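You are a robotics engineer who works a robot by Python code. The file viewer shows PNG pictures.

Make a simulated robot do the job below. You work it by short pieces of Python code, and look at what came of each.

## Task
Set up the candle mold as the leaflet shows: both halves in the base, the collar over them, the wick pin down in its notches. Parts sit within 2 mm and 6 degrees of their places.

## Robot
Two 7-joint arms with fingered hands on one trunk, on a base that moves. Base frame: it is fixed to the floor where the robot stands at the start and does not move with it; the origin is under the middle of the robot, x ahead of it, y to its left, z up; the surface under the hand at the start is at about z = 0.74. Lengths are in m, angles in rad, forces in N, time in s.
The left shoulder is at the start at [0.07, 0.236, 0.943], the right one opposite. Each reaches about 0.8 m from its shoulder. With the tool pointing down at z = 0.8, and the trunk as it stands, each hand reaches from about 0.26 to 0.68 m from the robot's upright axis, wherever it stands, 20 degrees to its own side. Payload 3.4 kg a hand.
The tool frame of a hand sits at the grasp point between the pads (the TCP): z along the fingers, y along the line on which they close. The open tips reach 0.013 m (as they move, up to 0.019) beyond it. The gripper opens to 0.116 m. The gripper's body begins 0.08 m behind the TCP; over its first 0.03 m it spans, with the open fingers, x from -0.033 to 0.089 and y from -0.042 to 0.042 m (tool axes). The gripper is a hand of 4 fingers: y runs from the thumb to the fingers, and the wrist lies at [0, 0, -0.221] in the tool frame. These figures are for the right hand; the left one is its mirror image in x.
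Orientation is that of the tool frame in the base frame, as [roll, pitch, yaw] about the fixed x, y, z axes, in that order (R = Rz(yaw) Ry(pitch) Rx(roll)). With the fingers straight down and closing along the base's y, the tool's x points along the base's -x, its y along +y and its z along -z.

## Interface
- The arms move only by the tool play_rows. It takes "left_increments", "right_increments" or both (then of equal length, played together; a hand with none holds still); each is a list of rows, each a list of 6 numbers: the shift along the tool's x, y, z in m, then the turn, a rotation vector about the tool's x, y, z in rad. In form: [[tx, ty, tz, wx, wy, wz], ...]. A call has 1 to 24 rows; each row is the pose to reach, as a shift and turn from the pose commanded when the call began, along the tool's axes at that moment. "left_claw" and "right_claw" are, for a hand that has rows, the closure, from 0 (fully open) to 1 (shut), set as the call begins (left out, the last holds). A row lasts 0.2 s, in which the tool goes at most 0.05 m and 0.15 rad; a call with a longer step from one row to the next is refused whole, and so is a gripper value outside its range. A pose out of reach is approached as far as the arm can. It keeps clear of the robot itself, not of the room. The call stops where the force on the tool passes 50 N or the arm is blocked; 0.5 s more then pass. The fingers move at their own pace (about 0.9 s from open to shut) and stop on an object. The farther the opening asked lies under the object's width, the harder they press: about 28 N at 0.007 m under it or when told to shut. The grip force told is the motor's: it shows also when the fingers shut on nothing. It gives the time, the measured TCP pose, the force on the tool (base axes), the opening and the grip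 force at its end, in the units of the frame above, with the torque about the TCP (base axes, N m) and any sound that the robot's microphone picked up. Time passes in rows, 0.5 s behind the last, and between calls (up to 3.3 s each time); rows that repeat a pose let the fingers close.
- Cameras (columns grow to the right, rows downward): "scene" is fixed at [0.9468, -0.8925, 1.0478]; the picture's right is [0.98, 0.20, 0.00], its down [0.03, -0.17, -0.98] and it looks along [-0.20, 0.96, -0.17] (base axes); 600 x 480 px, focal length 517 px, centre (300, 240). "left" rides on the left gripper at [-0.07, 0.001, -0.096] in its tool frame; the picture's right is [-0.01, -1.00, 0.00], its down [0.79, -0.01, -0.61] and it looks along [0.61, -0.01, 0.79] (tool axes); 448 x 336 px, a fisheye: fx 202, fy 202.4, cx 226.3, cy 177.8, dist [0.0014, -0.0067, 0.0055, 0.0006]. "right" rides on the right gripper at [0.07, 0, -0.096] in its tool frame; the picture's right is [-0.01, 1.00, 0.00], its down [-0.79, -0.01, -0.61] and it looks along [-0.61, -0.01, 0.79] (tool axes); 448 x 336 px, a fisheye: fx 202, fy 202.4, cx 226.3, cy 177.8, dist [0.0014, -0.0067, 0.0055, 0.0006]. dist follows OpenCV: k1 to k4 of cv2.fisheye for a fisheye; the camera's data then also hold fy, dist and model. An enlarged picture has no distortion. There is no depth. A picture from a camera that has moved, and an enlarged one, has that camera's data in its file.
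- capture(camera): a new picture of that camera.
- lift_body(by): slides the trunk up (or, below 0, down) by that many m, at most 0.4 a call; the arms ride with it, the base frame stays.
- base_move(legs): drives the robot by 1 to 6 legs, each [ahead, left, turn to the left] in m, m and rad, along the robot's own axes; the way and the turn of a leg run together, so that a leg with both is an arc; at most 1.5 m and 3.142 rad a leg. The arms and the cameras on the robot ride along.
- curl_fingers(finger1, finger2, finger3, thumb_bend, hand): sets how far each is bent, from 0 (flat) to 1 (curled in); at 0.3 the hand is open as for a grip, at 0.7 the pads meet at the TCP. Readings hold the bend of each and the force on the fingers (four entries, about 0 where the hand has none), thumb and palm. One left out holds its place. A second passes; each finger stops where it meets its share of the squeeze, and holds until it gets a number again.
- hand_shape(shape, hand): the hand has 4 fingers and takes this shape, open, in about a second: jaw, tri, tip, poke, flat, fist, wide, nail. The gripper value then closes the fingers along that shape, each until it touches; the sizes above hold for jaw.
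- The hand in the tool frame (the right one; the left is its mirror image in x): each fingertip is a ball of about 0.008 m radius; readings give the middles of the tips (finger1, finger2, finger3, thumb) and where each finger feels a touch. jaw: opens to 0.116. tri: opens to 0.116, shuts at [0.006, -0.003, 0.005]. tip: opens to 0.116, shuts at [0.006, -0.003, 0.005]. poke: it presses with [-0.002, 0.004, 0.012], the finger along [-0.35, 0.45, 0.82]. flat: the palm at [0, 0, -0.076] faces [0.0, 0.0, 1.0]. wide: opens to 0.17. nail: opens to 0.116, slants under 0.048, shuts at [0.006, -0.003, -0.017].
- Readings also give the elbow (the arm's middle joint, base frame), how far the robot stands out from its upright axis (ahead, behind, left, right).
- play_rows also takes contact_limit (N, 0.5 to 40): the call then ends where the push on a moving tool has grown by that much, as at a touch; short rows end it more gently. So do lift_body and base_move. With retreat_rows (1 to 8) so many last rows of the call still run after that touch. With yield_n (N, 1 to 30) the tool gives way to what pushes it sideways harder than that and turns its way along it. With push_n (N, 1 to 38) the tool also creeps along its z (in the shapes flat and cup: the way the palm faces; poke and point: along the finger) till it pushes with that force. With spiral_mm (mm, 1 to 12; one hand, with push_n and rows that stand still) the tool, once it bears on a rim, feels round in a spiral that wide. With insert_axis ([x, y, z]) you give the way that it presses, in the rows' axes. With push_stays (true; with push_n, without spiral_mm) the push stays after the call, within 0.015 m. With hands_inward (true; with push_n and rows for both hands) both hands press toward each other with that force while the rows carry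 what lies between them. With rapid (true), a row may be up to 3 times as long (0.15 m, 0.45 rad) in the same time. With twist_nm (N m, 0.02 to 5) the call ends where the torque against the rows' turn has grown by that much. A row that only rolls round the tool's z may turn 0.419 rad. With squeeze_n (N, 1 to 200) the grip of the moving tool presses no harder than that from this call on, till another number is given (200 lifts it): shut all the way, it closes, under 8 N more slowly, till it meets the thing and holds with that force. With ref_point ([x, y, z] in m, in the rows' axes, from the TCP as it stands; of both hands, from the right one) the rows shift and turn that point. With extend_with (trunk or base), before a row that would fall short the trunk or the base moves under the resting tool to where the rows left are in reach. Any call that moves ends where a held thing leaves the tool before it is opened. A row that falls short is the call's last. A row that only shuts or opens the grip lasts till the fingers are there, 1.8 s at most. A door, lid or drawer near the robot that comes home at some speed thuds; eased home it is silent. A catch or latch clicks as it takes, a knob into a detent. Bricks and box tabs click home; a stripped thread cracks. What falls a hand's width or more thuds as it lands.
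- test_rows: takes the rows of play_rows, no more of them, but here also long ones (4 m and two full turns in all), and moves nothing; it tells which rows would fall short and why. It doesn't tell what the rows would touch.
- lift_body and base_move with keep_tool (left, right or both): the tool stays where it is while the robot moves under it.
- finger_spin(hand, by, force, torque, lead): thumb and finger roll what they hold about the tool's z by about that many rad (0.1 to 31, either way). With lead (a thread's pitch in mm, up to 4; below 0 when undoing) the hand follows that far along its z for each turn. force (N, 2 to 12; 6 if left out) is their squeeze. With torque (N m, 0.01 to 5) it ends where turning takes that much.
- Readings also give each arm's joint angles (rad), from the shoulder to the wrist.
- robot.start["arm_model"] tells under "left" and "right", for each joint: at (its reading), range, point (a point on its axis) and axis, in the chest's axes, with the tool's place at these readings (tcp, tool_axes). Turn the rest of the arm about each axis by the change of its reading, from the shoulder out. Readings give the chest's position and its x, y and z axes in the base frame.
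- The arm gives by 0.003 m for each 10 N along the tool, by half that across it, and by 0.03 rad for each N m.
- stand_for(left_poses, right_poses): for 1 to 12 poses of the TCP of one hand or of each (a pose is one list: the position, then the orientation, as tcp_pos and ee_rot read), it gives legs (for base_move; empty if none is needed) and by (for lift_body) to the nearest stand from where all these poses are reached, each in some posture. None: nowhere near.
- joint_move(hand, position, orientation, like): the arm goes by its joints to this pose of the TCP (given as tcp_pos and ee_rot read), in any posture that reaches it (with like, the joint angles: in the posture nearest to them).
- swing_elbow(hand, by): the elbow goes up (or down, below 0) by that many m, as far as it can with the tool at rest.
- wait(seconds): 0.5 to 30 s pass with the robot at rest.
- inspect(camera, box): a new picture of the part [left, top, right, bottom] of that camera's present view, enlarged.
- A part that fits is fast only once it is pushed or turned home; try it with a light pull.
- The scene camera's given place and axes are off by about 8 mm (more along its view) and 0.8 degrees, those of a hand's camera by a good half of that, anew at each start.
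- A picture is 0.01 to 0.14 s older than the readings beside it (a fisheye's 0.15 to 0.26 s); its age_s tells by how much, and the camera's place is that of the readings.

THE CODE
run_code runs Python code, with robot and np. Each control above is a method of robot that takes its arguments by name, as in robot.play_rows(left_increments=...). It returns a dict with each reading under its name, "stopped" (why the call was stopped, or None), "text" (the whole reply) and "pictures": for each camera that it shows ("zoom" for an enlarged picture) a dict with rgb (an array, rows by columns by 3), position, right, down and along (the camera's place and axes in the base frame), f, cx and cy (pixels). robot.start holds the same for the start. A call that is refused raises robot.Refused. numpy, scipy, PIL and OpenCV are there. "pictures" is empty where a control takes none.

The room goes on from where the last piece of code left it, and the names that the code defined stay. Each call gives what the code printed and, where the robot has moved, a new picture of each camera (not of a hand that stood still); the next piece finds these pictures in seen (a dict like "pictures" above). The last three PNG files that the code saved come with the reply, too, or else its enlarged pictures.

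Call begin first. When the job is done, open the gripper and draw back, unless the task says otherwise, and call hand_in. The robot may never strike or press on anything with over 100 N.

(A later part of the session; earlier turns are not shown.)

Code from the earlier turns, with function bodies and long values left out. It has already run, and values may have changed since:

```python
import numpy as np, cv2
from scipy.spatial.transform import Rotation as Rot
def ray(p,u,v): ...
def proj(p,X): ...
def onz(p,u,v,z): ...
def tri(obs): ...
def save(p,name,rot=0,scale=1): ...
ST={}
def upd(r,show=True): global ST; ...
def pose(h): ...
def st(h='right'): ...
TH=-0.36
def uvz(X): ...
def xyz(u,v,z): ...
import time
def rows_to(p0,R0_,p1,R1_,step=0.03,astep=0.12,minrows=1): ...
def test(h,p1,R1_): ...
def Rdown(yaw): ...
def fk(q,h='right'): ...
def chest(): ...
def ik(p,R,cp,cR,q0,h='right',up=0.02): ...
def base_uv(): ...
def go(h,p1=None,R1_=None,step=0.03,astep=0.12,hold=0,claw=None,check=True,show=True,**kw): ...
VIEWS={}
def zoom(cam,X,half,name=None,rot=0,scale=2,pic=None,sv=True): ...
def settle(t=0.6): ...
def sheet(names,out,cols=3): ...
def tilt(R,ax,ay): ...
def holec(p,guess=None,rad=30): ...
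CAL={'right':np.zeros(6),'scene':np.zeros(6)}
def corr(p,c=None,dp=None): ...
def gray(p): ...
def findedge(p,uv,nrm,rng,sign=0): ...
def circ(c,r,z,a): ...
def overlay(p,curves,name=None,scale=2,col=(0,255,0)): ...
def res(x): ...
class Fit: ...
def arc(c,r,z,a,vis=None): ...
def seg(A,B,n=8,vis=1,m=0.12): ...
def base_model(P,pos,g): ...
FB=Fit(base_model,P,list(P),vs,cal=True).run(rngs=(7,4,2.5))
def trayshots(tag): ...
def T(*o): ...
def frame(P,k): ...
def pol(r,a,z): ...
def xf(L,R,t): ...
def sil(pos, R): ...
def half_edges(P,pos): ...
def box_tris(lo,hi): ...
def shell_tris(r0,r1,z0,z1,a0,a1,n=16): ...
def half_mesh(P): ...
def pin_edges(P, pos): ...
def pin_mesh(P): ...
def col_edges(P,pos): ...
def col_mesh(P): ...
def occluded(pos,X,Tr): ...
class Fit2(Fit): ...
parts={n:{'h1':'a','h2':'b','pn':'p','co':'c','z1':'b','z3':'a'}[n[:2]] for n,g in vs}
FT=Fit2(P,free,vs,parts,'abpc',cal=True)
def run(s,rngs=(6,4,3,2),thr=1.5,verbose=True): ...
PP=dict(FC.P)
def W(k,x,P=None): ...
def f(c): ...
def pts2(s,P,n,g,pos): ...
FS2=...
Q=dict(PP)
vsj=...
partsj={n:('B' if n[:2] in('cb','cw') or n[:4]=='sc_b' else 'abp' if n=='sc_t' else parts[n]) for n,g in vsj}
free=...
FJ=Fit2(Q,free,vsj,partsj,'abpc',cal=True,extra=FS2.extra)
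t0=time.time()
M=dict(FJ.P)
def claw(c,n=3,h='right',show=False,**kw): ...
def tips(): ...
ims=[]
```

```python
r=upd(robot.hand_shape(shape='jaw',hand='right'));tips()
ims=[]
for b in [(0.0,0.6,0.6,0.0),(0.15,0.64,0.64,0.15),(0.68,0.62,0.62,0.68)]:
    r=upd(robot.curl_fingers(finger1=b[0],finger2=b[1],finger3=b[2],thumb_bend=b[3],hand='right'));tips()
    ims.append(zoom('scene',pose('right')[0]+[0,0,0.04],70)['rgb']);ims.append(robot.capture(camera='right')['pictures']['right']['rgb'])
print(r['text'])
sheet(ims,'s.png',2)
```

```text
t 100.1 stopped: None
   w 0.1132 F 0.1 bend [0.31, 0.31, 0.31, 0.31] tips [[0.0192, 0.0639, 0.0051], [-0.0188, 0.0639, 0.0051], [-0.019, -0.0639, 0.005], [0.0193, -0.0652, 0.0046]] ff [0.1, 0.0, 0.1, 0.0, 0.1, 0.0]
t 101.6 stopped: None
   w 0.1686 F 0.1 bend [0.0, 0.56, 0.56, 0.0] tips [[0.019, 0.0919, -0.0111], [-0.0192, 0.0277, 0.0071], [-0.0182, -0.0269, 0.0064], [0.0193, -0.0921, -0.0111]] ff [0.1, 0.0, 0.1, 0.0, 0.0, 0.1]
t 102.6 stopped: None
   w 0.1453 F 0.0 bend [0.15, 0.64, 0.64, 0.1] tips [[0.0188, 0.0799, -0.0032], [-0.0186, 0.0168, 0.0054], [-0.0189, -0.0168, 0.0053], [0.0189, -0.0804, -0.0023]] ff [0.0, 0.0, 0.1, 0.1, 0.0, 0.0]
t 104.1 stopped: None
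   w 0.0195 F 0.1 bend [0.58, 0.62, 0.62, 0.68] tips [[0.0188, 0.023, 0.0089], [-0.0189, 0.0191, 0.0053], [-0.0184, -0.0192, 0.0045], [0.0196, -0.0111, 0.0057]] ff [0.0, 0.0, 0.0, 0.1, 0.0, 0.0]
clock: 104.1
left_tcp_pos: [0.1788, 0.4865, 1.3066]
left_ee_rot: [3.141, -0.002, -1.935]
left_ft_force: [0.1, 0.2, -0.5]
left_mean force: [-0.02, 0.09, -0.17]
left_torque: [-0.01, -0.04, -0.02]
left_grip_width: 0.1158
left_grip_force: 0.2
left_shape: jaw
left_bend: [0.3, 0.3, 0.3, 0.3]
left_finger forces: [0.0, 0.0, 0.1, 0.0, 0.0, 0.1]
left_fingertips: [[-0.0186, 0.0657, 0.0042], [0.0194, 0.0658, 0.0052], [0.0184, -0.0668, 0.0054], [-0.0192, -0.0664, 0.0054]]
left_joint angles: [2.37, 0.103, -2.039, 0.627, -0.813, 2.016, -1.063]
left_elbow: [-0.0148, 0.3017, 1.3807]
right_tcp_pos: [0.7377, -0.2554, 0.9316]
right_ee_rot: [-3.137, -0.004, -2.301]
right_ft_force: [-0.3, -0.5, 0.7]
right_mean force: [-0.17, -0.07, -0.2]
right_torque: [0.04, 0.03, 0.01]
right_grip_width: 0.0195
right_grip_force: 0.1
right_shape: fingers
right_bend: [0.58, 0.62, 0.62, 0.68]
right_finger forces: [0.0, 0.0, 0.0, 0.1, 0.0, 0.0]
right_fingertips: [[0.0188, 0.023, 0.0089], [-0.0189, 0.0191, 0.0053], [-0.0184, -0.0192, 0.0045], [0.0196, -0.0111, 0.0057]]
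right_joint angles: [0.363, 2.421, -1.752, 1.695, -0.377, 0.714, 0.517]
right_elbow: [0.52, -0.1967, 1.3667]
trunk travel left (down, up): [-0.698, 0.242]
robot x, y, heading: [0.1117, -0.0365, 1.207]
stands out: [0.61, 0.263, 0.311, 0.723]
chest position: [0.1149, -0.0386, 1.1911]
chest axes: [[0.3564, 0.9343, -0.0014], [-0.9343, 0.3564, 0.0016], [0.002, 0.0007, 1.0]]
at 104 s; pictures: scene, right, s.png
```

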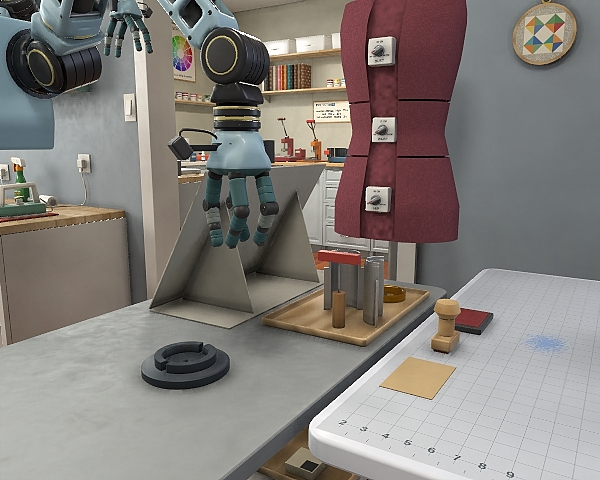

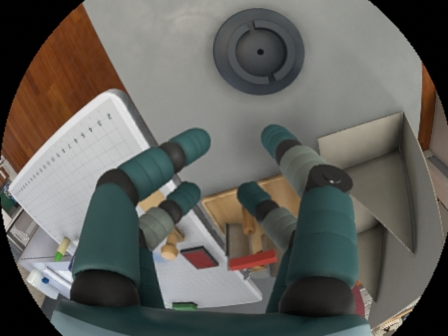

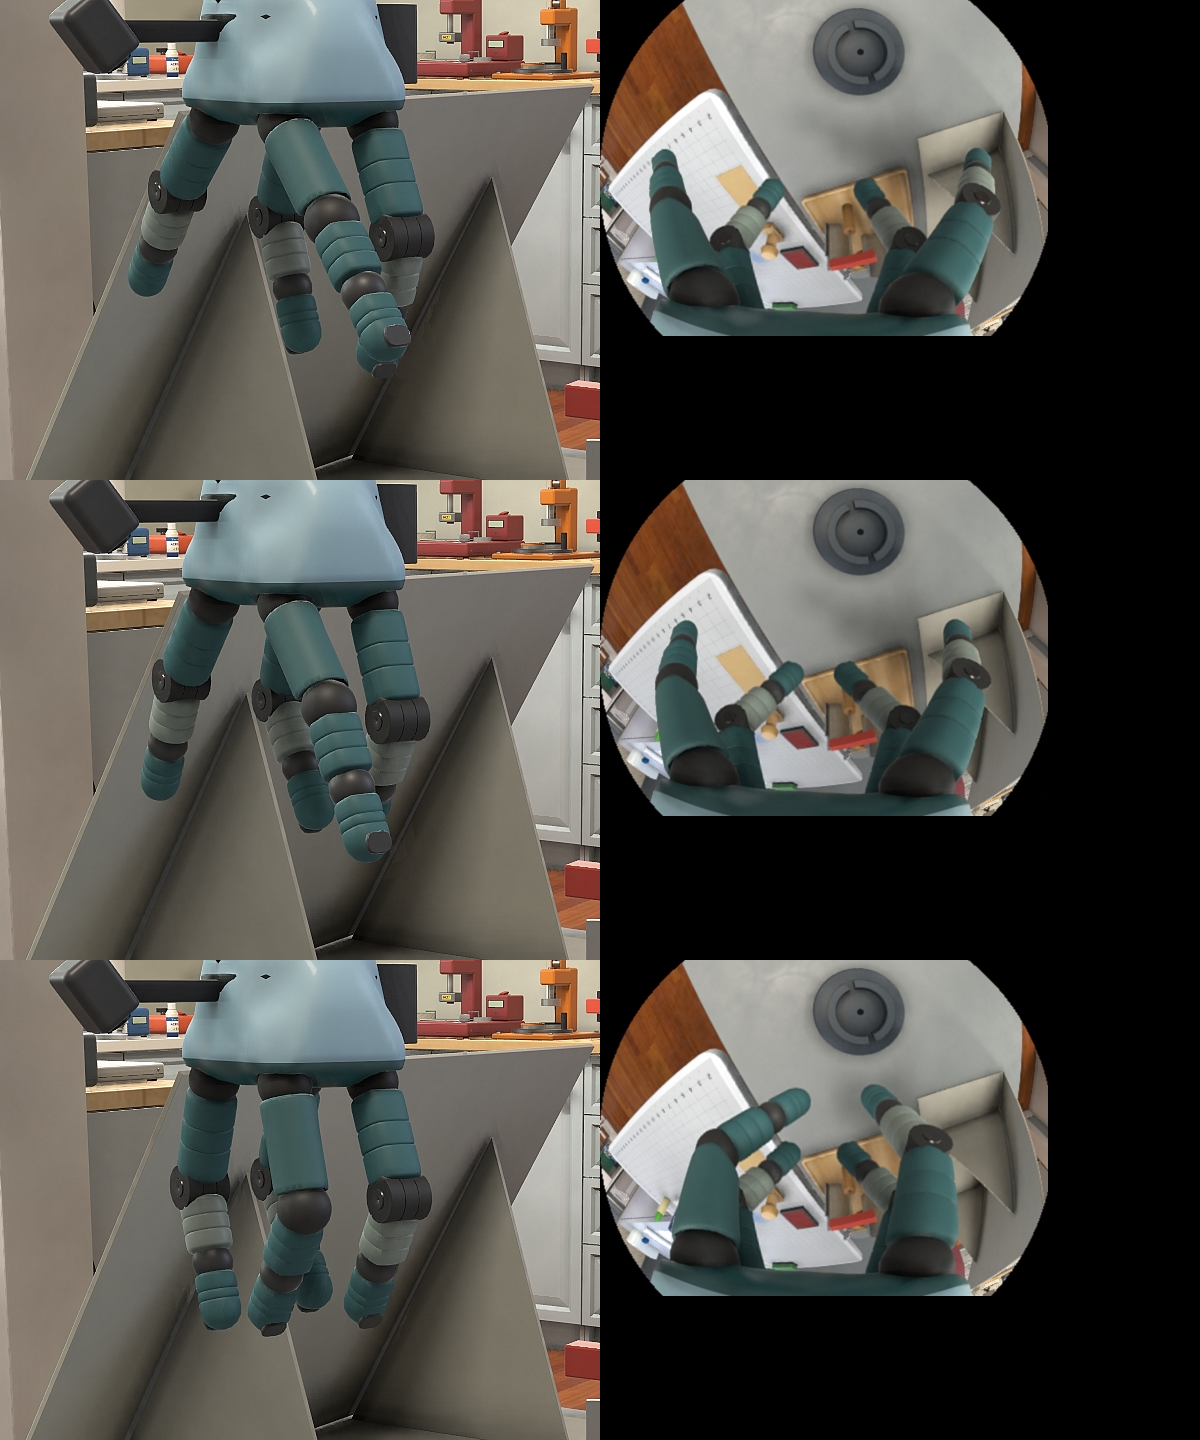

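```python
r=upd(robot.hand_shape(shape='jaw',hand='right'));claw(0.23);tips()
Bp=np.array([M['xB'],M['yB'],0]);YB=M['phB']
go('right',Bp+[0,0,0.84],Rdown(YB));settle()
zoom('right',Bp+[0,0,0.755],62,'g0',sv=False)
def fitbase(name,x,y,ph,rngs=(6,3,2)):
    Q=dict(M,x=x,y=y,ph=ph);F=Fit2(Q,['x','y','ph'],[(name,'n')],'B','',sig_t=0).run(rngs=rngs,thr=2);return F
F=fitbase('g0',M['xB'],M['yB'],M['phB'])
go('right',Bp+[0,0,0.785],Rdown(YB),step=0.015)
r=go('right',Bp+[0,0,0.769],Rdown(YB),step=0.004,contact_limit=3);st();tips()
z=zoom('scene',Bp+[0,0,0.77],48,'s1',scale=1.5)
```

```text
t 105.0 stopped: None
   w 0.0869 F 0.0 bend [0.4, 0.4, 0.4, 0.4] tips [[0.0196, 0.0518, 0.0047], [-0.019, 0.0521, 0.005], [-0.0187, -0.052, 0.0052], [0.0189, -0.0522, 0.0047]] ff [0.0, 0.0, 0.0, 0.0, 0.0, 0.0]
t 108.6 stopped: None
  err mm [ 1.8  0.2 -0.8] deg [0.18 0.16 0.03] F [-0.4, 0.0, 0.5]
n 136 med|r| 0.45 x=0.6593(0.0000) y=-0.2685(0.0001) ph=1.2257(0.0017)
t 110.4 stopped: None
  err mm [-0.7 -0.6  2.1] deg [0.18 0.16 0.03] F [0.0, -0.6, -0.2]
t 112.0 stopped: None
  err mm [-1.4  0.2 -2.3] deg [-0.27 -0.43 -0.02] F [-0.1, -1.5, -0.7]
  tcp_pos [0.6581, -0.2686, 0.7667];  ee_rot [-3.133, -0.002, -1.908];  ft_force [-0.1, -1.5, -0.7];  torque [-0.04, -0.03, 0.01];  grip_width 0.0871;  grip_force 0.0;  finger forces [0.0, 0.0, 0.0, 0.0, 0.1, 0.0];  joint angles [0.702, 2.122, -2.213, 1.745, -0.499, 0.264, 0.133];  elbow [0.5538, -0.2345, 1.272]; base [0.1117, -0.0365, 1.207] chest [0.1148, -0.0388, 1.1911]
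   w 0.0871 F 0.0 bend [0.39, 0.39, 0.4, 0.4] tips [[0.0196, 0.0518, 0.0047], [-0.0193, 0.0529, 0.0052], [-0.0187, -0.052, 0.0052], [0.0189, -0.0522, 0.0047]] ff [0.0, 0.0, 0.0, 0.0, 0.1, 0.0]
at 112 s; pictures: scene, right, s1.png
```

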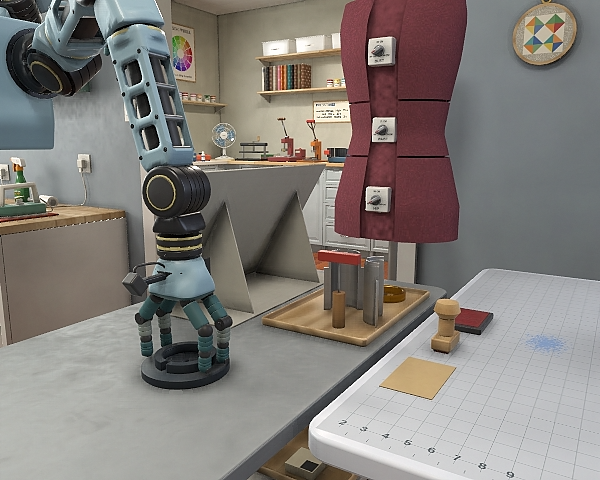

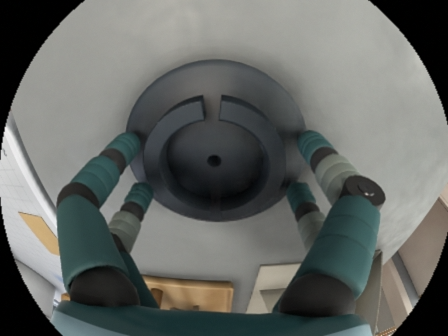

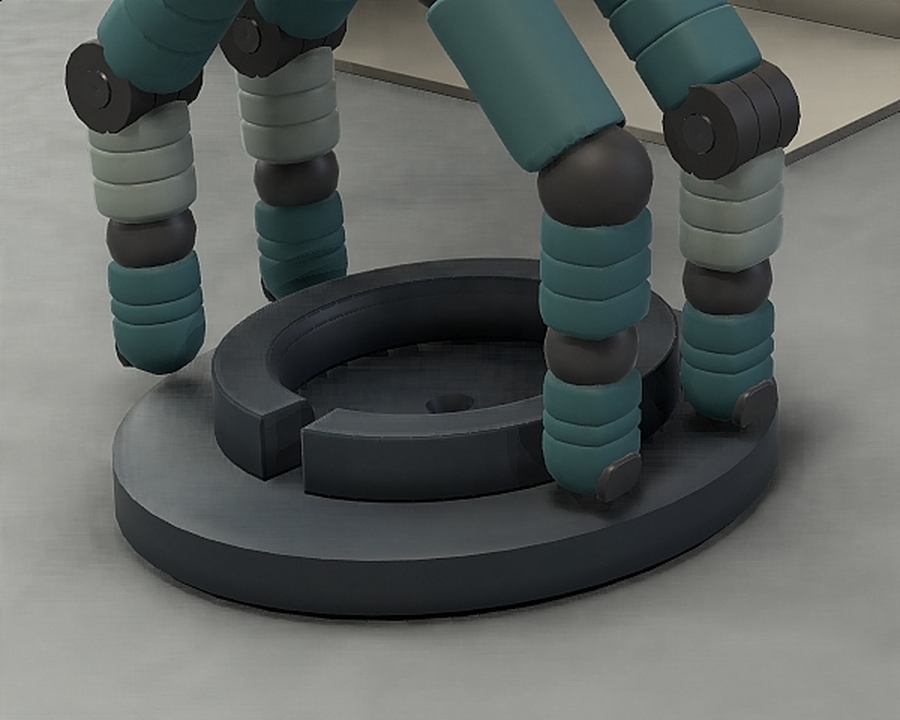

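```python
class Est: pass
E=Est()
def ereset():
    E.p,E.R=pose('right');E.v=1.0
def eupd(r,row=None,q=0.08):
    pm,Rm=pose('right')
    if row is None or r['stopped']: ereset();return
    row=np.array(row);p=E.p+E.R.apply(row[:3]);R=E.R*Rot.from_rotvec(row[3:])
    if np.linalg.norm(pm-p)>0.005: print('  !! est jump',((pm-p)*1000).round(1));ereset();return
    if np.linalg.norm(row)<1e-9: E.p,E.R=p,R;return
    v=E.v+q+np.linalg.norm(row[:3])*2;k=v/(v+1)
    E.p=p+k*(pm-p);E.R=R*Rot.from_rotvec(k*(R.inv()*Rm).as_rotvec());E.v=v*(1-k)
def mv(p1=None,R1_=None,step=0.03,astep=0.12,hold=0,claw=None,check=True,show=True,**kw):
    p0,R0_=E.p.copy(),E.R
    p1=p0 if p1 is None else np.array(p1,float); R1_=R0_ if R1_ is None else R1_
    if check:
        rows=rows_to(p0,R0_,p1,R1_,0.05,0.15)
        if len(rows)>24: rows=rows_to(p0,R0_,p1,R1_,10,10,24)
        t=robot.test_rows(right_increments=rows)['text']
        if 'every row is in reach' not in t: raise Exception('not played: '+t)
    rows=rows_to(p0,R0_,p1,R1_,step,astep)
    if len(rows)+hold>24:
        f=(24-hold)/len(rows)*0.95;w=(R0_.inv()*R1_).as_rotvec()
        r=mv(p0+(p1-p0)*f,R0_*Rot.from_rotvec(w*f),step,astep,0,claw,False,show,**kw)
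        if r['stopped']: return r
        return mv(p1,R1_,step,astep,hold,None,False,show,**kw)
    rows+=[rows[-1]]*hold
    args={'right_increments':rows}
    if claw is not None: args['right_claw']=claw
    r=upd(robot.play_rows(**args,**kw),False);eupd(r,rows[-1])
    if show:
        p,R=pose('right')
        print('t',r['clock'],'stop:',r['stopped'],'| est',E.p,'read-target mm',((p-p1)*1000).round(1),'deg',np.degrees((R*R1_.inv()).as_rotvec()).round(2),'F',r.get('right_mean force') or r['right_ft_force'],'w',r['right_grip_width'],r['right_grip_force'],[ (k,v) for k,v in r.items() if 'sound' in k])
    return r
def rel(d,**kw): return mv(E.p+np.array(d,float),**kw)
ereset()
r=claw(1.0,n=5,squeeze_n=15);tips();print(r['right_mean force'],r['stopped'])
r=rel([0,0,0.005],step=0.001,hold=3,contact_limit=7);tips()
z=zoom('scene',Bp+[0,0,0.77],48,'s1',scale=1.5)
```

```text
w 0.0718 F 14.9 bend [0.47, 0.48, 0.45, 0.44] tips [[0.0182, 0.0404, 0.005], [-0.0192, 0.04, 0.0051], [-0.0184, -0.0448, 0.0054], [0.0186, -0.045, 0.0043]] ff [13.7, 13.7, 12.6, 0.0, 14.1, 0.0]
[0.79, -0.31, -0.06] None
t 115.5 stop: stopped in row 6 (right hand): the force on the tool changed by as much as was asked; the commanded pose now lies on the row's line, as far along as the tool got | est [ 0.6586 -0.2685  0.7669] read-target mm [ 0.5  0.1 -4.8] deg [-0.11  0.22  0.11] F [-1.0, -0.4, 0.3] w 0.0718 14.5 []
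   w 0.0718 F 14.5 bend [0.47, 0.48, 0.45, 0.44] tips [[0.0182, 0.0404, 0.005], [-0.0192, 0.04, 0.0051], [-0.0184, -0.0448, 0.0054], [0.0186, -0.045, 0.0043]] ff [14.5, 13.6, 12.3, 0.0, 14.0, 0.0]
at 115 s; pictures: scene, right, s1.png
```

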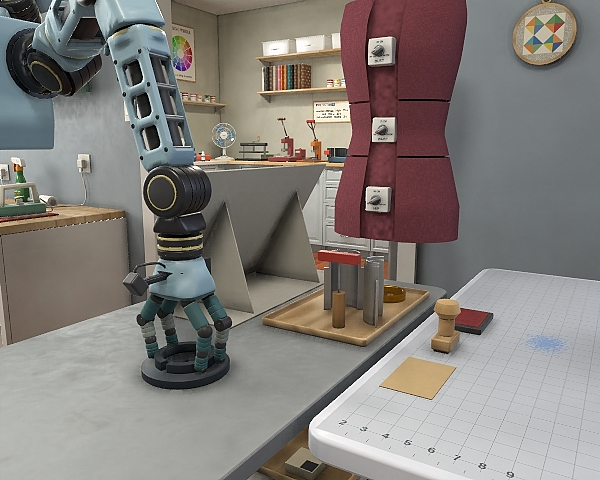

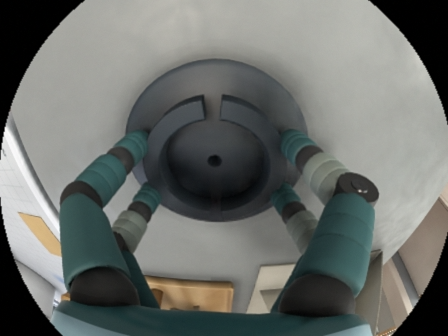

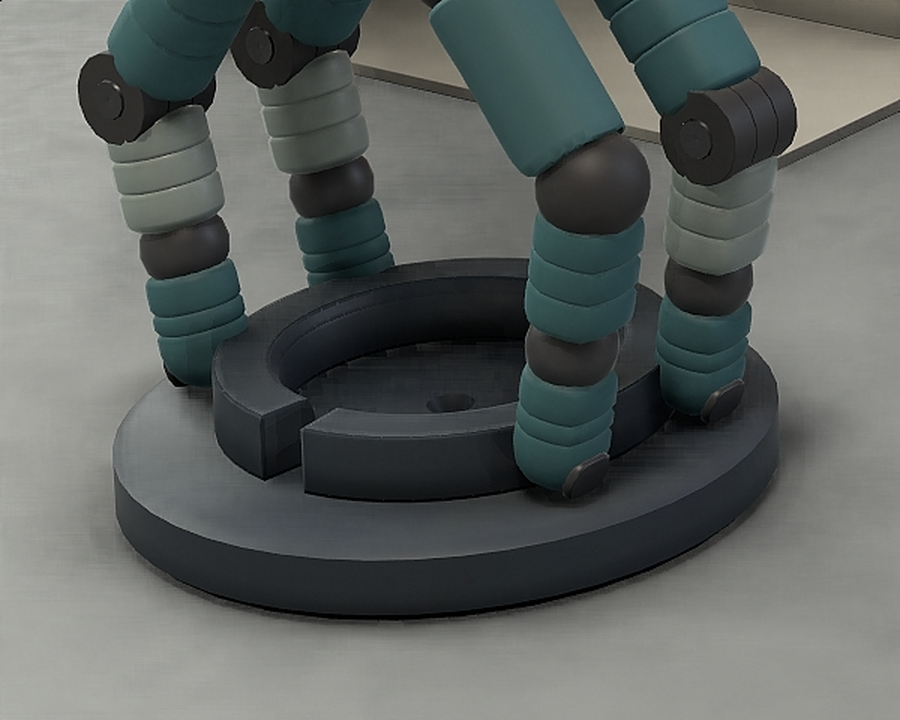

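```python
zoom('right',Bp+[0,0,0.755],90,'g1',sv=False)
Q=dict(M,x=M['xB'],y=M['yB'],ph=M['phB'])
F=Fit2(Q,[],[('g1','n')],'B','');F.sigf={'n':5};F.run(rngs=(7,4,2),thr=2)
def in_tool(F,n,g,Xw):
    # where the camera fit puts a world point in the tool frame (free of pose noise)
    pf=F.cam(n,g);p0=corr(VIEWS[n]);Rf=np.c_[pf['right'],pf['down'],pf['along']];R0=np.c_[p0['right'],p0['down'],p0['along']]
    X=R0@(Rf.T@(Xw-pf['position']))+p0['position'];p,R=VIEWS[n]['tcp'];return R.inv().apply(X-p)
print(F.dp, in_tool(F,'g1','n',Bp+[0,0,0.7654]),in_tool(F,'g1','n',Bp+[0,0,0.7531]))
F.show('g1',name='a.png')
# is the picture's camera place tied to the reading?
for n in ['g1','g0','cb0','cb5','h1a']:
    p,R=VIEWS[n]['tcp'];print(n,R.inv().apply(VIEWS[n]['position']-p),R.inv().apply(VIEWS[n]['along']))
r=claw(0.2,n=4,squeeze_n=200);tips()
r=rel([0,0,0.08],step=0.015)
```

```text
n 99 med|r| 0.25 
{'n': array([ 0.0002, -0.0002,  0.001 , -0.0068,  0.0001,  0.0007])} [ 0.001  -0.0012  0.0011] [ 0.001  -0.0011  0.0134]
g1 [ 0.0696  0.0021 -0.0973] [-0.6091 -0.005   0.7931]
g0 [ 0.0696  0.0023 -0.0967] [-0.6059 -0.0068  0.7955]
cb0 [ 0.0701 -0.0009 -0.0945] [-0.6077 -0.0056  0.7941]
cb5 [ 0.0694  0.0017 -0.0963] [-0.6084 -0.0041  0.7936]
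h1a [ 0.0705  0.0016 -0.0969] [-0.6069 -0.004   0.7948]
   w 0.0937 F 0.1 bend [0.38, 0.38, 0.38, 0.38] tips [[0.019, 0.0532, 0.0053], [-0.0181, 0.0544, 0.0053], [-0.0185, -0.0553, 0.0047], [0.0184, -0.0543, 0.0051]] ff [0.0, 0.1, 0.1, 0.1, 0.1, 0.0]
t 118.9 stop: None | est [ 0.659  -0.2686  0.848 ] read-target mm [ 0.7 -0.2  1.9] deg [ 0.18 -0.   -0.11] F [-0.1, 0.3, 0.1] w 0.0936 0.0 []
at 119 s; pictures: scene, right, a.png
```

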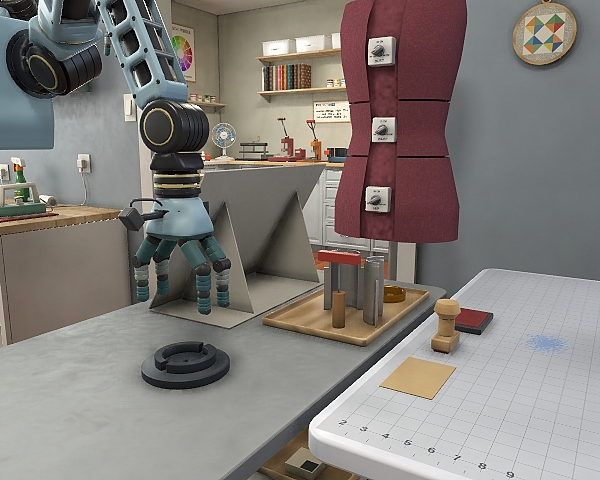

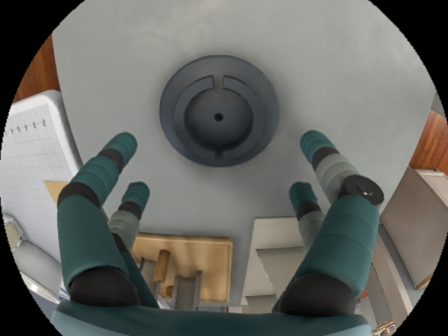

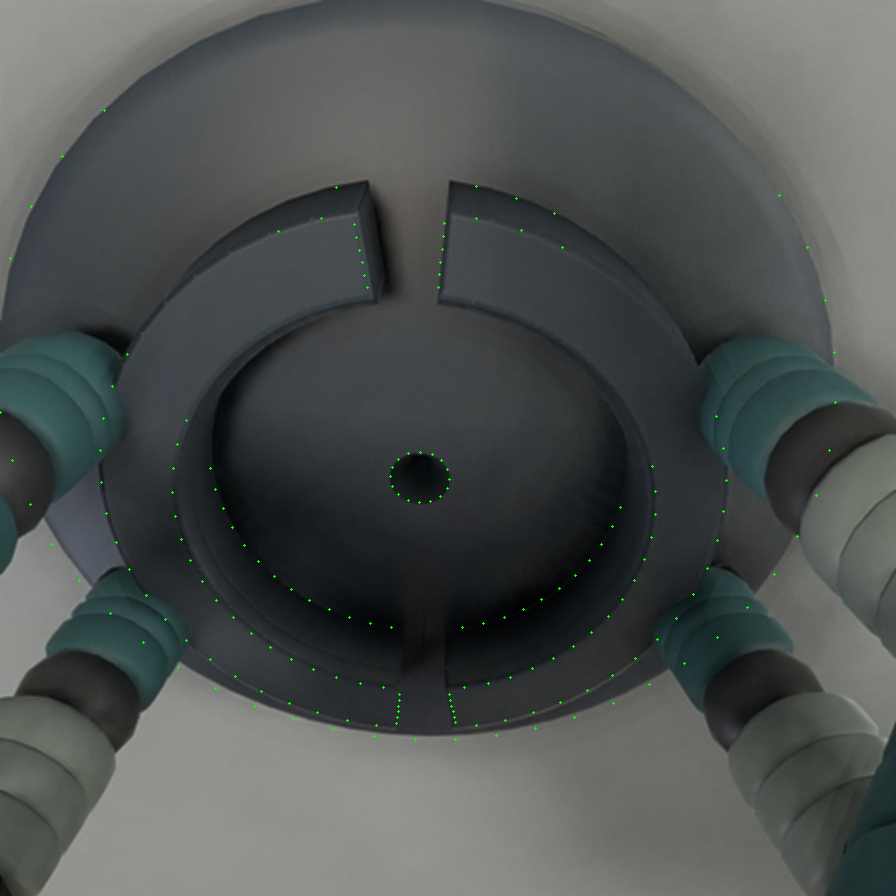

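```python
seenq=set();ms=[];rs=[]
for n,p in VIEWS.items():
    if p and p.get('cam')=='right' and 'tcp' in p:
        k=tuple(np.round(p['position'],5))
        if k in seenq: continue
        seenq.add(k);t,R=p['tcp'];ms.append(R.inv().apply(p['position']-t));rs.append(R.inv()*Rot.from_matrix(np.c_[p['right'],p['down'],p['along']]))
print(len(ms),np.mean(ms,0),np.std(ms,0));MR0=Rot.concatenate(rs).mean();print(MR0.as_matrix().T,np.std([(MR0.inv()*x).as_rotvec() for x in rs],0))
MP0=(np.mean(ms,0)+np.array([0.07,0,-0.096]))/2
def shot(name,X,half,cam='right',sv=False,scale=2):
    """enlarged picture; for the hand camera its pose is set from the filtered tool pose"""
    z=zoom(cam,X,half,name,sv=sv,scale=scale);z['E']=(E.p.copy(),E.R)
    if cam=='right':
        z['raw']=(z['position'],z['right'],z['down'],z['along'])
        z['position']=E.p+E.R.apply(MP0);z['right'],z['down'],z['along']=(E.R*MR0).as_matrix().T
    return z
def curl(f1=None,f2=None,f3=None,th=None):
    kw={k:v for k,v in dict(finger1=f1,finger2=f2,finger3=f3,thumb_bend=th).items() if v is not None}
    r=upd(robot.curl_fingers(hand='right',**kw),False);tips();return r
def half_grasp(P,k,sgn,depth=0.022):
    ps=P[k+'ps'];R=Rdown(ps-sgn*np.pi/2);ap=np.array([np.cos(ps),np.sin(ps),0])
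    p=np.array([P[k+'x'],P[k+'y'],P[k+'z']+P['H']-depth+0.005])+ap*(P['hRi']+P['hRo'])/2+R.apply([0.019,0,0])
    return p,R
curl(0.36,0.62,0.62,0.36)
pg,Rg=half_grasp(M,'b',1);print(pg,uvz(pg))
mv(xyz(0.76,0.05,0.94),Rdown(0.7))
mv([pg[0],pg[1],0.94],Rg);st()
mv([pg[0],pg[1],0.895],Rg,step=0.015,hold=2);st()
shot('pb0',W('b',(0.012,0,0.07),M),70)
F=Fit2(M,['bx','by','bz','bps'],[('pb0','n')],'b','b',sig_t=0).run(rngs=(6,4,2),thr=3);F.show('pb0',name='a.png')
print({k:round(M[k],4) for k in ['bx','by','bz','bps']})
```

```text
17 [ 0.0698  0.0013 -0.0966] [0.0007 0.001  0.0008]
[[-0.0092  1.     -0.0004]
 [-0.7946 -0.0075 -0.607 ]
 [-0.607  -0.0052  0.7947]] [0.0014 0.0014 0.0015]
   w 0.0997 F 0.1 bend [0.36, 0.61, 0.61, 0.36] tips [[0.0195, 0.0569, 0.0052], [-0.0185, 0.0215, 0.0045], [-0.0186, -0.021, 0.0055], [0.0186, -0.0571, 0.0057]] ff [0.0, 0.0, 0.0, 0.0, 0.0, 0.0]
[0.821  0.0475 0.8373] [0.7516 0.3337 0.8373]
t 121.5 stop: None | est [ 0.7287 -0.2205  0.9404] read-target mm [-0.4  0.9  0.8] deg [-0.3   0.12 -0.31] F [-0.2, -0.9, -0.5] w 0.0997 0.1 []
t 124.1 stop: None | est [0.8205 0.0475 0.9418] read-target mm [-0.9 -0.1  3.4] deg [ 0.44  0.03 -0.25] F [0.2, 0.3, -0.4] w 0.0997 0.0 []
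  tcp_pos [0.8201, 0.0474, 0.9434];  ee_rot [3.134, 0.001, -2.942];  ft_force [0.2, 0.3, -0.4];  torque [0.0, 0.01, 0.02];  grip_width 0.0997;  grip_force 0.0;  finger forces [0.1, 0.0, 0.0, 0.1, 0.0, 0.0];  joint angles [-0.511, 2.403, -0.749, 1.436, -0.12, 0.84, 1.663];  elbow [0.5828, -0.0261, 1.3453]; base [0.1117, -0.0365, 1.207] chest [0.1149, -0.0375, 1.1914]
t 125.6 stop: None | est [0.8217 0.047  0.8949] read-target mm [ 1.7 -1.3 -0.2] deg [-0.1   0.04 -0.25] F [0.25, 0.13, -0.18] w 0.0997 0.0 []
  tcp_pos [0.8227, 0.0462, 0.8948];  ee_rot [-3.14, -0.001, -2.942];  ft_force [-0.3, 0.5, -0.7];  torque [0.03, 0.01, 0.03];  grip_width 0.0997;  grip_force 0.0;  finger forces [0.1, 0.0, 0.0, 0.0, 0.0, 0.0];  joint angles [-0.634, 2.325, -0.672, 1.401, -0.134, 0.757, 1.674];  elbow [0.6003, -0.0184, 1.3184]; base [0.1117, -0.0365, 1.207] chest [0.1149, -0.0375, 1.1914]
n 86 med|r| 0.25 bx=0.8449(0.0002) by=0.0241(0.0001) bz=0.7432(0.0003) bps=1.7759(0.0027)
{'bx': np.float64(0.8451), 'by': np.float64(0.0247), 'bz': np.float64(0.7446), 'bps': np.float64(1.7747)}
at 126 s; pictures: scene, right, a.png
```

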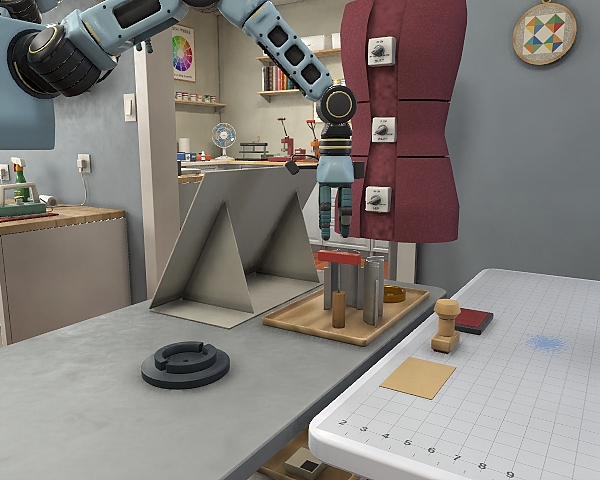

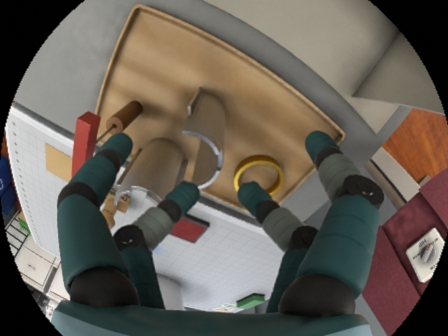

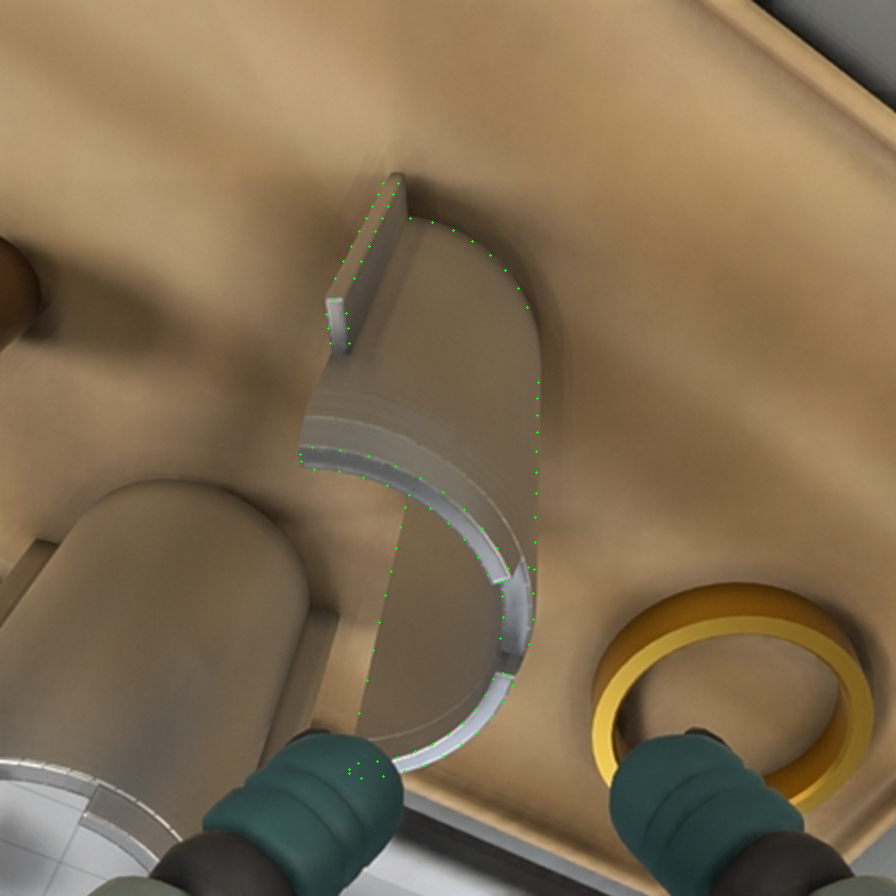

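```python
MP0=np.array([0.0698,0.001,-0.0964])
Pb=dict(M,bx=0.845,by=0.0243)
pg,Rg=half_grasp(Pb,'b',1)
r=mv(pg,Rg,step=0.005,contact_limit=3);tips()
curl(None,0.645,0.645,None)
shot('pb1',W('b',(0.012,0,0.07),M),85)
F=Fit2(M,['bx','by','bz','bps'],[('pb1','n')],'b','b',sig_t=0).run(rngs=(6,4,2),thr=3);F.show('pb1',name='a.png')
print(half_grasp(F.P,'b',1)[0]-E.p)
shot('s1',W('b',(0.012,0,0.08),M),50,'scene',sv=True,scale=1.5);
```

```text
t 128.6 stop: None | est [0.8206 0.0466 0.8373] read-target mm [-0.7 -1.2  0.1] deg [-0.1   0.04 -0.25] F [-0.3, 0.0, -0.1] w 0.0997 0.1 []
   w 0.0997 F 0.1 bend [0.36, 0.62, 0.62, 0.36] tips [[0.0195, 0.0569, 0.0052], [-0.0189, 0.0197, 0.0059], [-0.0185, -0.0202, 0.0054], [0.0186, -0.0571, 0.0057]] ff [0.0, 0.0, 0.0, 0.0, 0.0, 0.0]
   w 0.0997 F 0.1 bend [0.36, 0.64, 0.64, 0.36] tips [[0.0195, 0.0569, 0.0052], [-0.0193, 0.0169, 0.0049], [-0.0191, -0.0175, 0.0045], [0.0186, -0.0571, 0.0057]] ff [0.0, 0.0, 0.1, 0.0, 0.0, 0.1]
n 82 med|r| 0.26 bx=0.8453(0.0002) by=0.0243(0.0001) bz=0.7451(0.0002) bps=1.7742(0.0026)
[0.0005 0.0005 0.0005]
at 129 s; pictures: scene, right, a.png, s1.png
```

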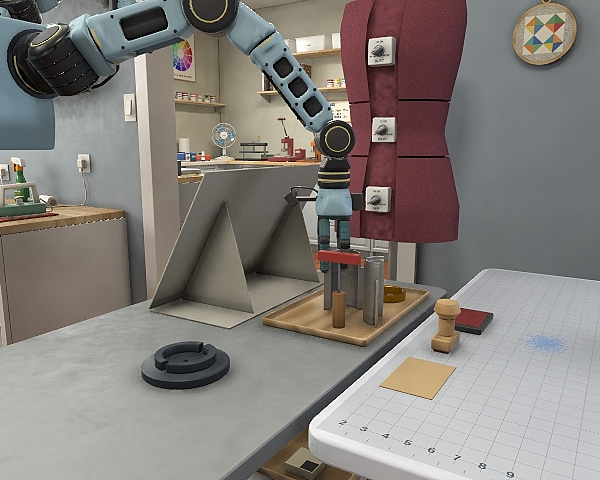

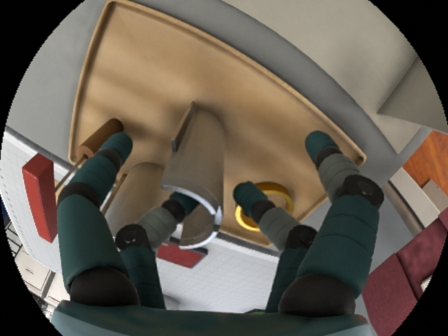

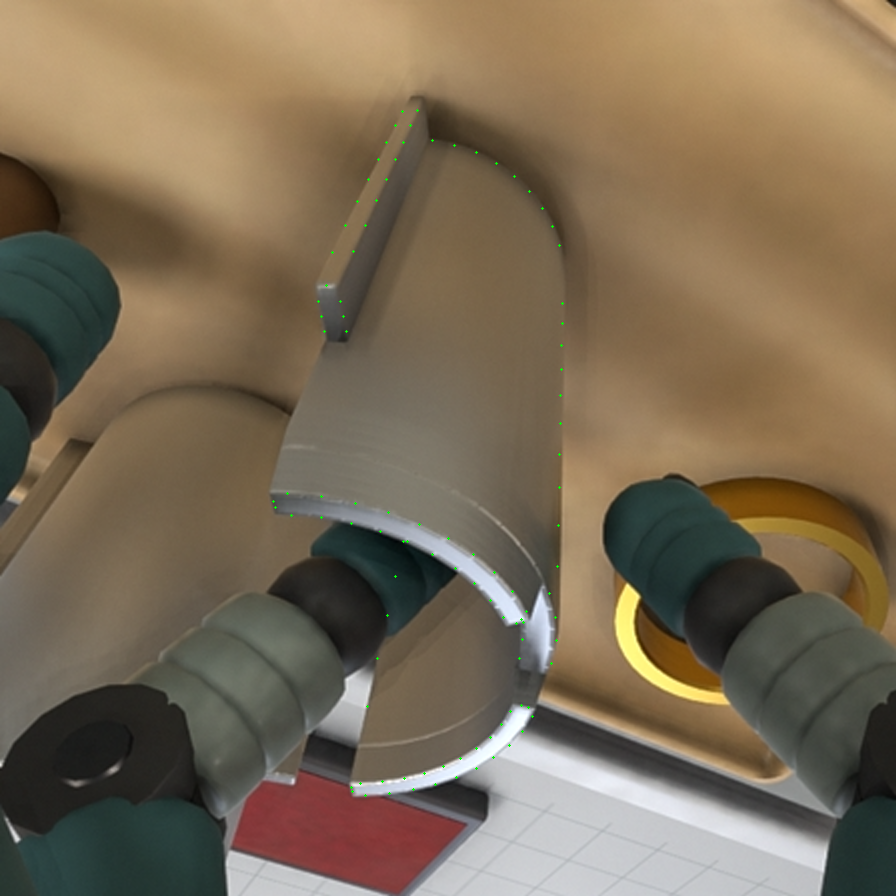

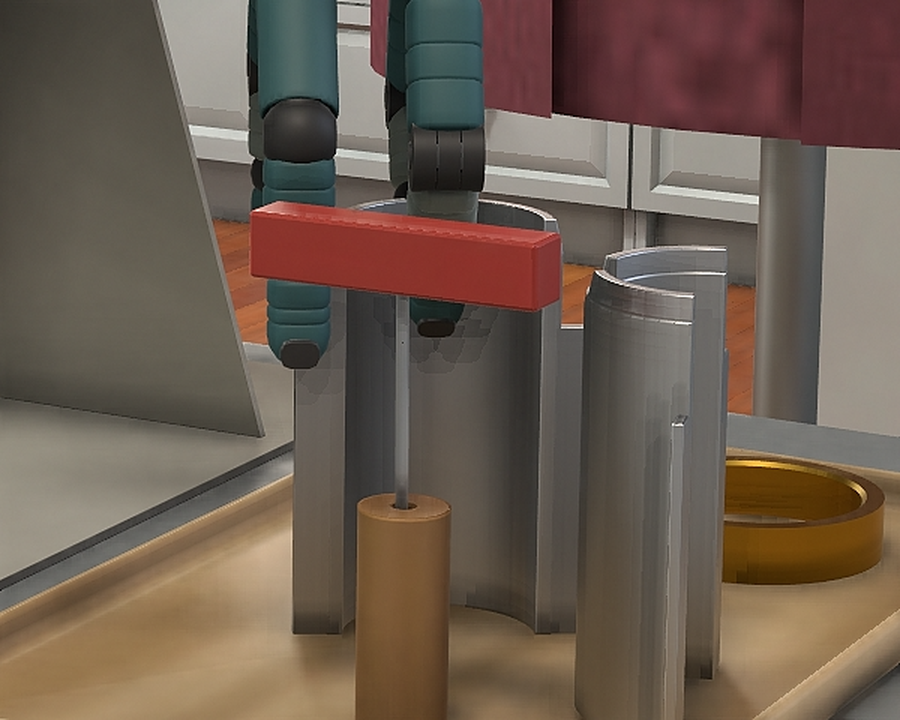

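```python
rel([0.0004,0.0004,0],hold=1,check=False,squeeze_n=20)
curl(None,0.668,0.668,None)
r=curl(None,0.74,0.74,None);print(r['stopped'],r['right_mean force'] if 'right_mean force' in r else r['right_ft_force'])
r=settle(0.8);tips();print(r['right_mean force'],r['right_torque'])
shot('pb2',W('b',(0.012,0,0.07),M),85)
Pb=dict(F.P,brx=0.,bry=0.)
F=Fit2(Pb,['bx','by','bz','bps','brx','bry'],[('pb2','n')],'b','b',sig_t=0).run(rngs=(8,4,2),thr=3);F.show('pb2',name='a.png')
shot('s1',W('b',(0.012,0,0.06),M),50,'scene',sv=True,scale=1.5);
```

```text
t 130.0 stop: None | est [0.8207 0.0474 0.837 ] read-target mm [-1.   1.3 -1. ] deg [-0.06  0.02 -0.15] F [-0.2, -0.8, 0.4] w 0.0997 0.1 []
   w 0.0997 F 0.1 bend [0.36, 0.66, 0.66, 0.36] tips [[0.0195, 0.0569, 0.0052], [-0.0198, 0.0141, 0.0035], [-0.0193, -0.0136, 0.0049], [0.0186, -0.0571, 0.0057]] ff [0.0, 0.1, 0.0, 0.1, 0.0, 0.1]
   w 0.0997 F 5.9 bend [0.36, 0.7, 0.7, 0.36] tips [[0.0195, 0.0569, 0.0052], [-0.0189, 0.0076, 0.003], [-0.0189, -0.0082, 0.0032], [0.0186, -0.0571, 0.0057]] ff [0.0, 5.9, 6.0, 0.1, 0.0, 0.1]
None [0.13, -0.02, -0.11]
   w 0.0997 F 5.4 bend [0.36, 0.7, 0.7, 0.36] tips [[0.0195, 0.0569, 0.0052], [-0.0189, 0.0076, 0.003], [-0.0189, -0.0082, 0.0032], [0.0186, -0.0571, 0.0057]] ff [0.0, 5.8, 6.0, 0.1, 0.0, 0.0]
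[0.06, 0.16, 0.01] [0.0, 0.03, 0.01]
n 79 med|r| 0.26 bx=0.8431(0.0002) by=0.0263(0.0002) bz=0.7446(0.0002) bps=1.7247(0.0038) brx=0.0269(0.0019) bry=0.0045(0.0018)
at 133 s; pictures: scene, a.png, s1.png
```

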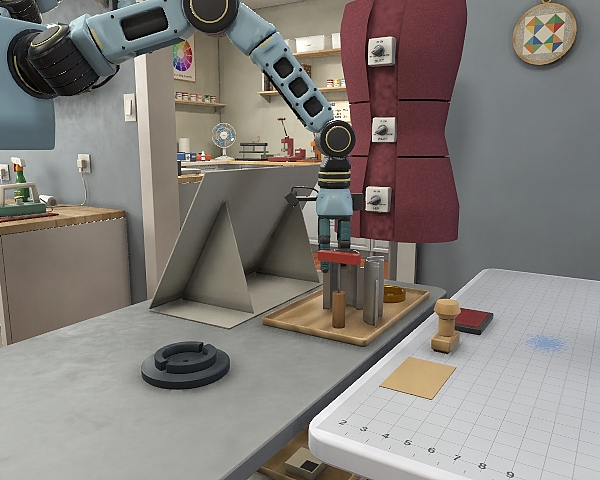

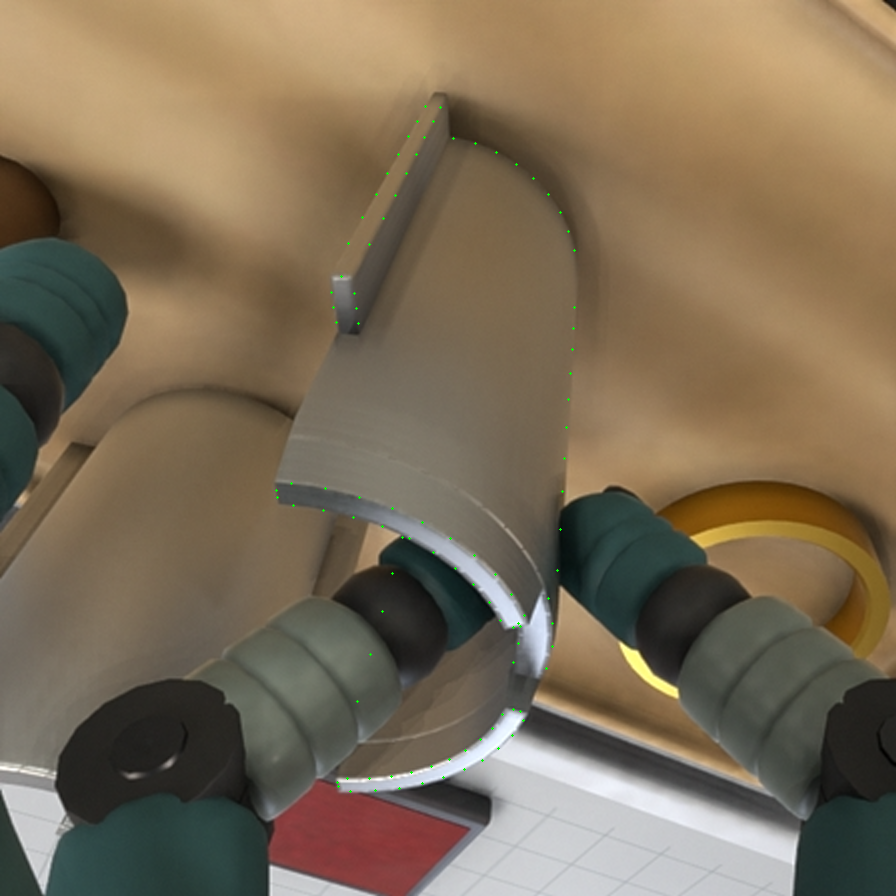

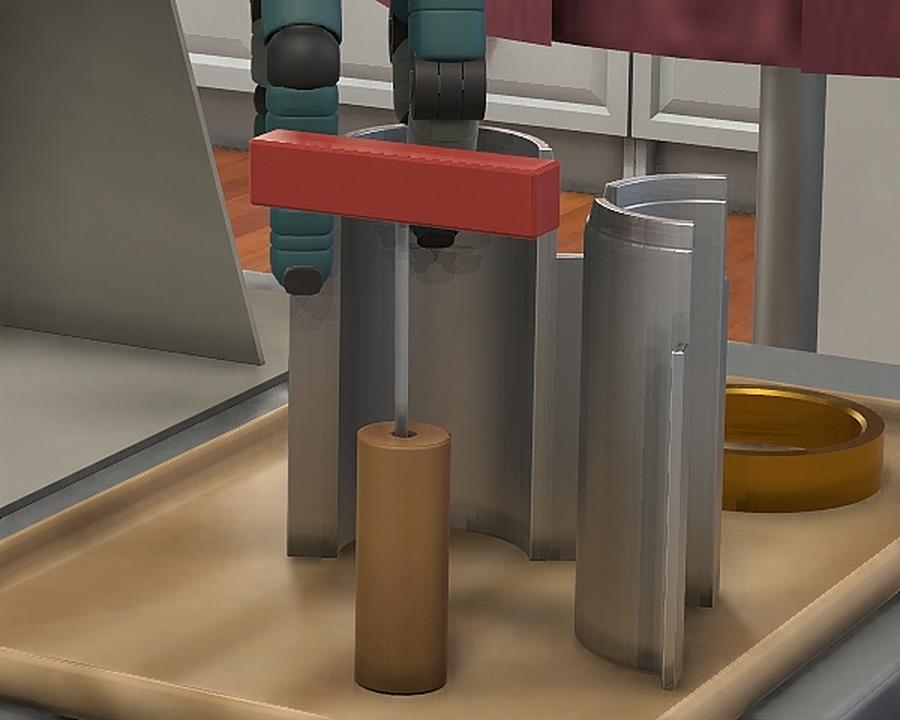

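```python
r=curl(None,0.80,0.80,None)
r=settle(0.6);tips();print(r['right_mean force'])
shot('pb3',W('b',(0.012,0,0.07),M),85)
F=Fit2(F.P,['bx','by','bz','bps','brx','bry'],[('pb3','n')],'b','b',sig_t=0).run(rngs=(8,4,2),thr=3);F.show('pb3',name='a.png')
```

```text
w 0.0997 F 5.8 bend [0.36, 0.7, 0.7, 0.36] tips [[0.0195, 0.0569, 0.0052], [-0.0189, 0.0076, 0.003], [-0.0189, -0.0082, 0.0032], [0.0186, -0.0571, 0.0057]] ff [0.1, 5.8, 6.0, 0.1, 0.1, 0.1]
   w 0.0997 F 6.5 bend [0.36, 0.7, 0.7, 0.36] tips [[0.0195, 0.0569, 0.0052], [-0.0189, 0.0076, 0.003], [-0.0189, -0.0082, 0.0032], [0.0186, -0.0571, 0.0057]] ff [0.0, 5.8, 6.0, 0.1, 0.0, 0.0]
[0.08, -0.13, 0.14]
n 80 med|r| 0.26 bx=0.8431(0.0002) by=0.0264(0.0002) bz=0.7446(0.0002) bps=1.7260(0.0038) brx=0.0277(0.0019) bry=0.0045(0.0018)
at 135 s; pictures: scene, a.png
```

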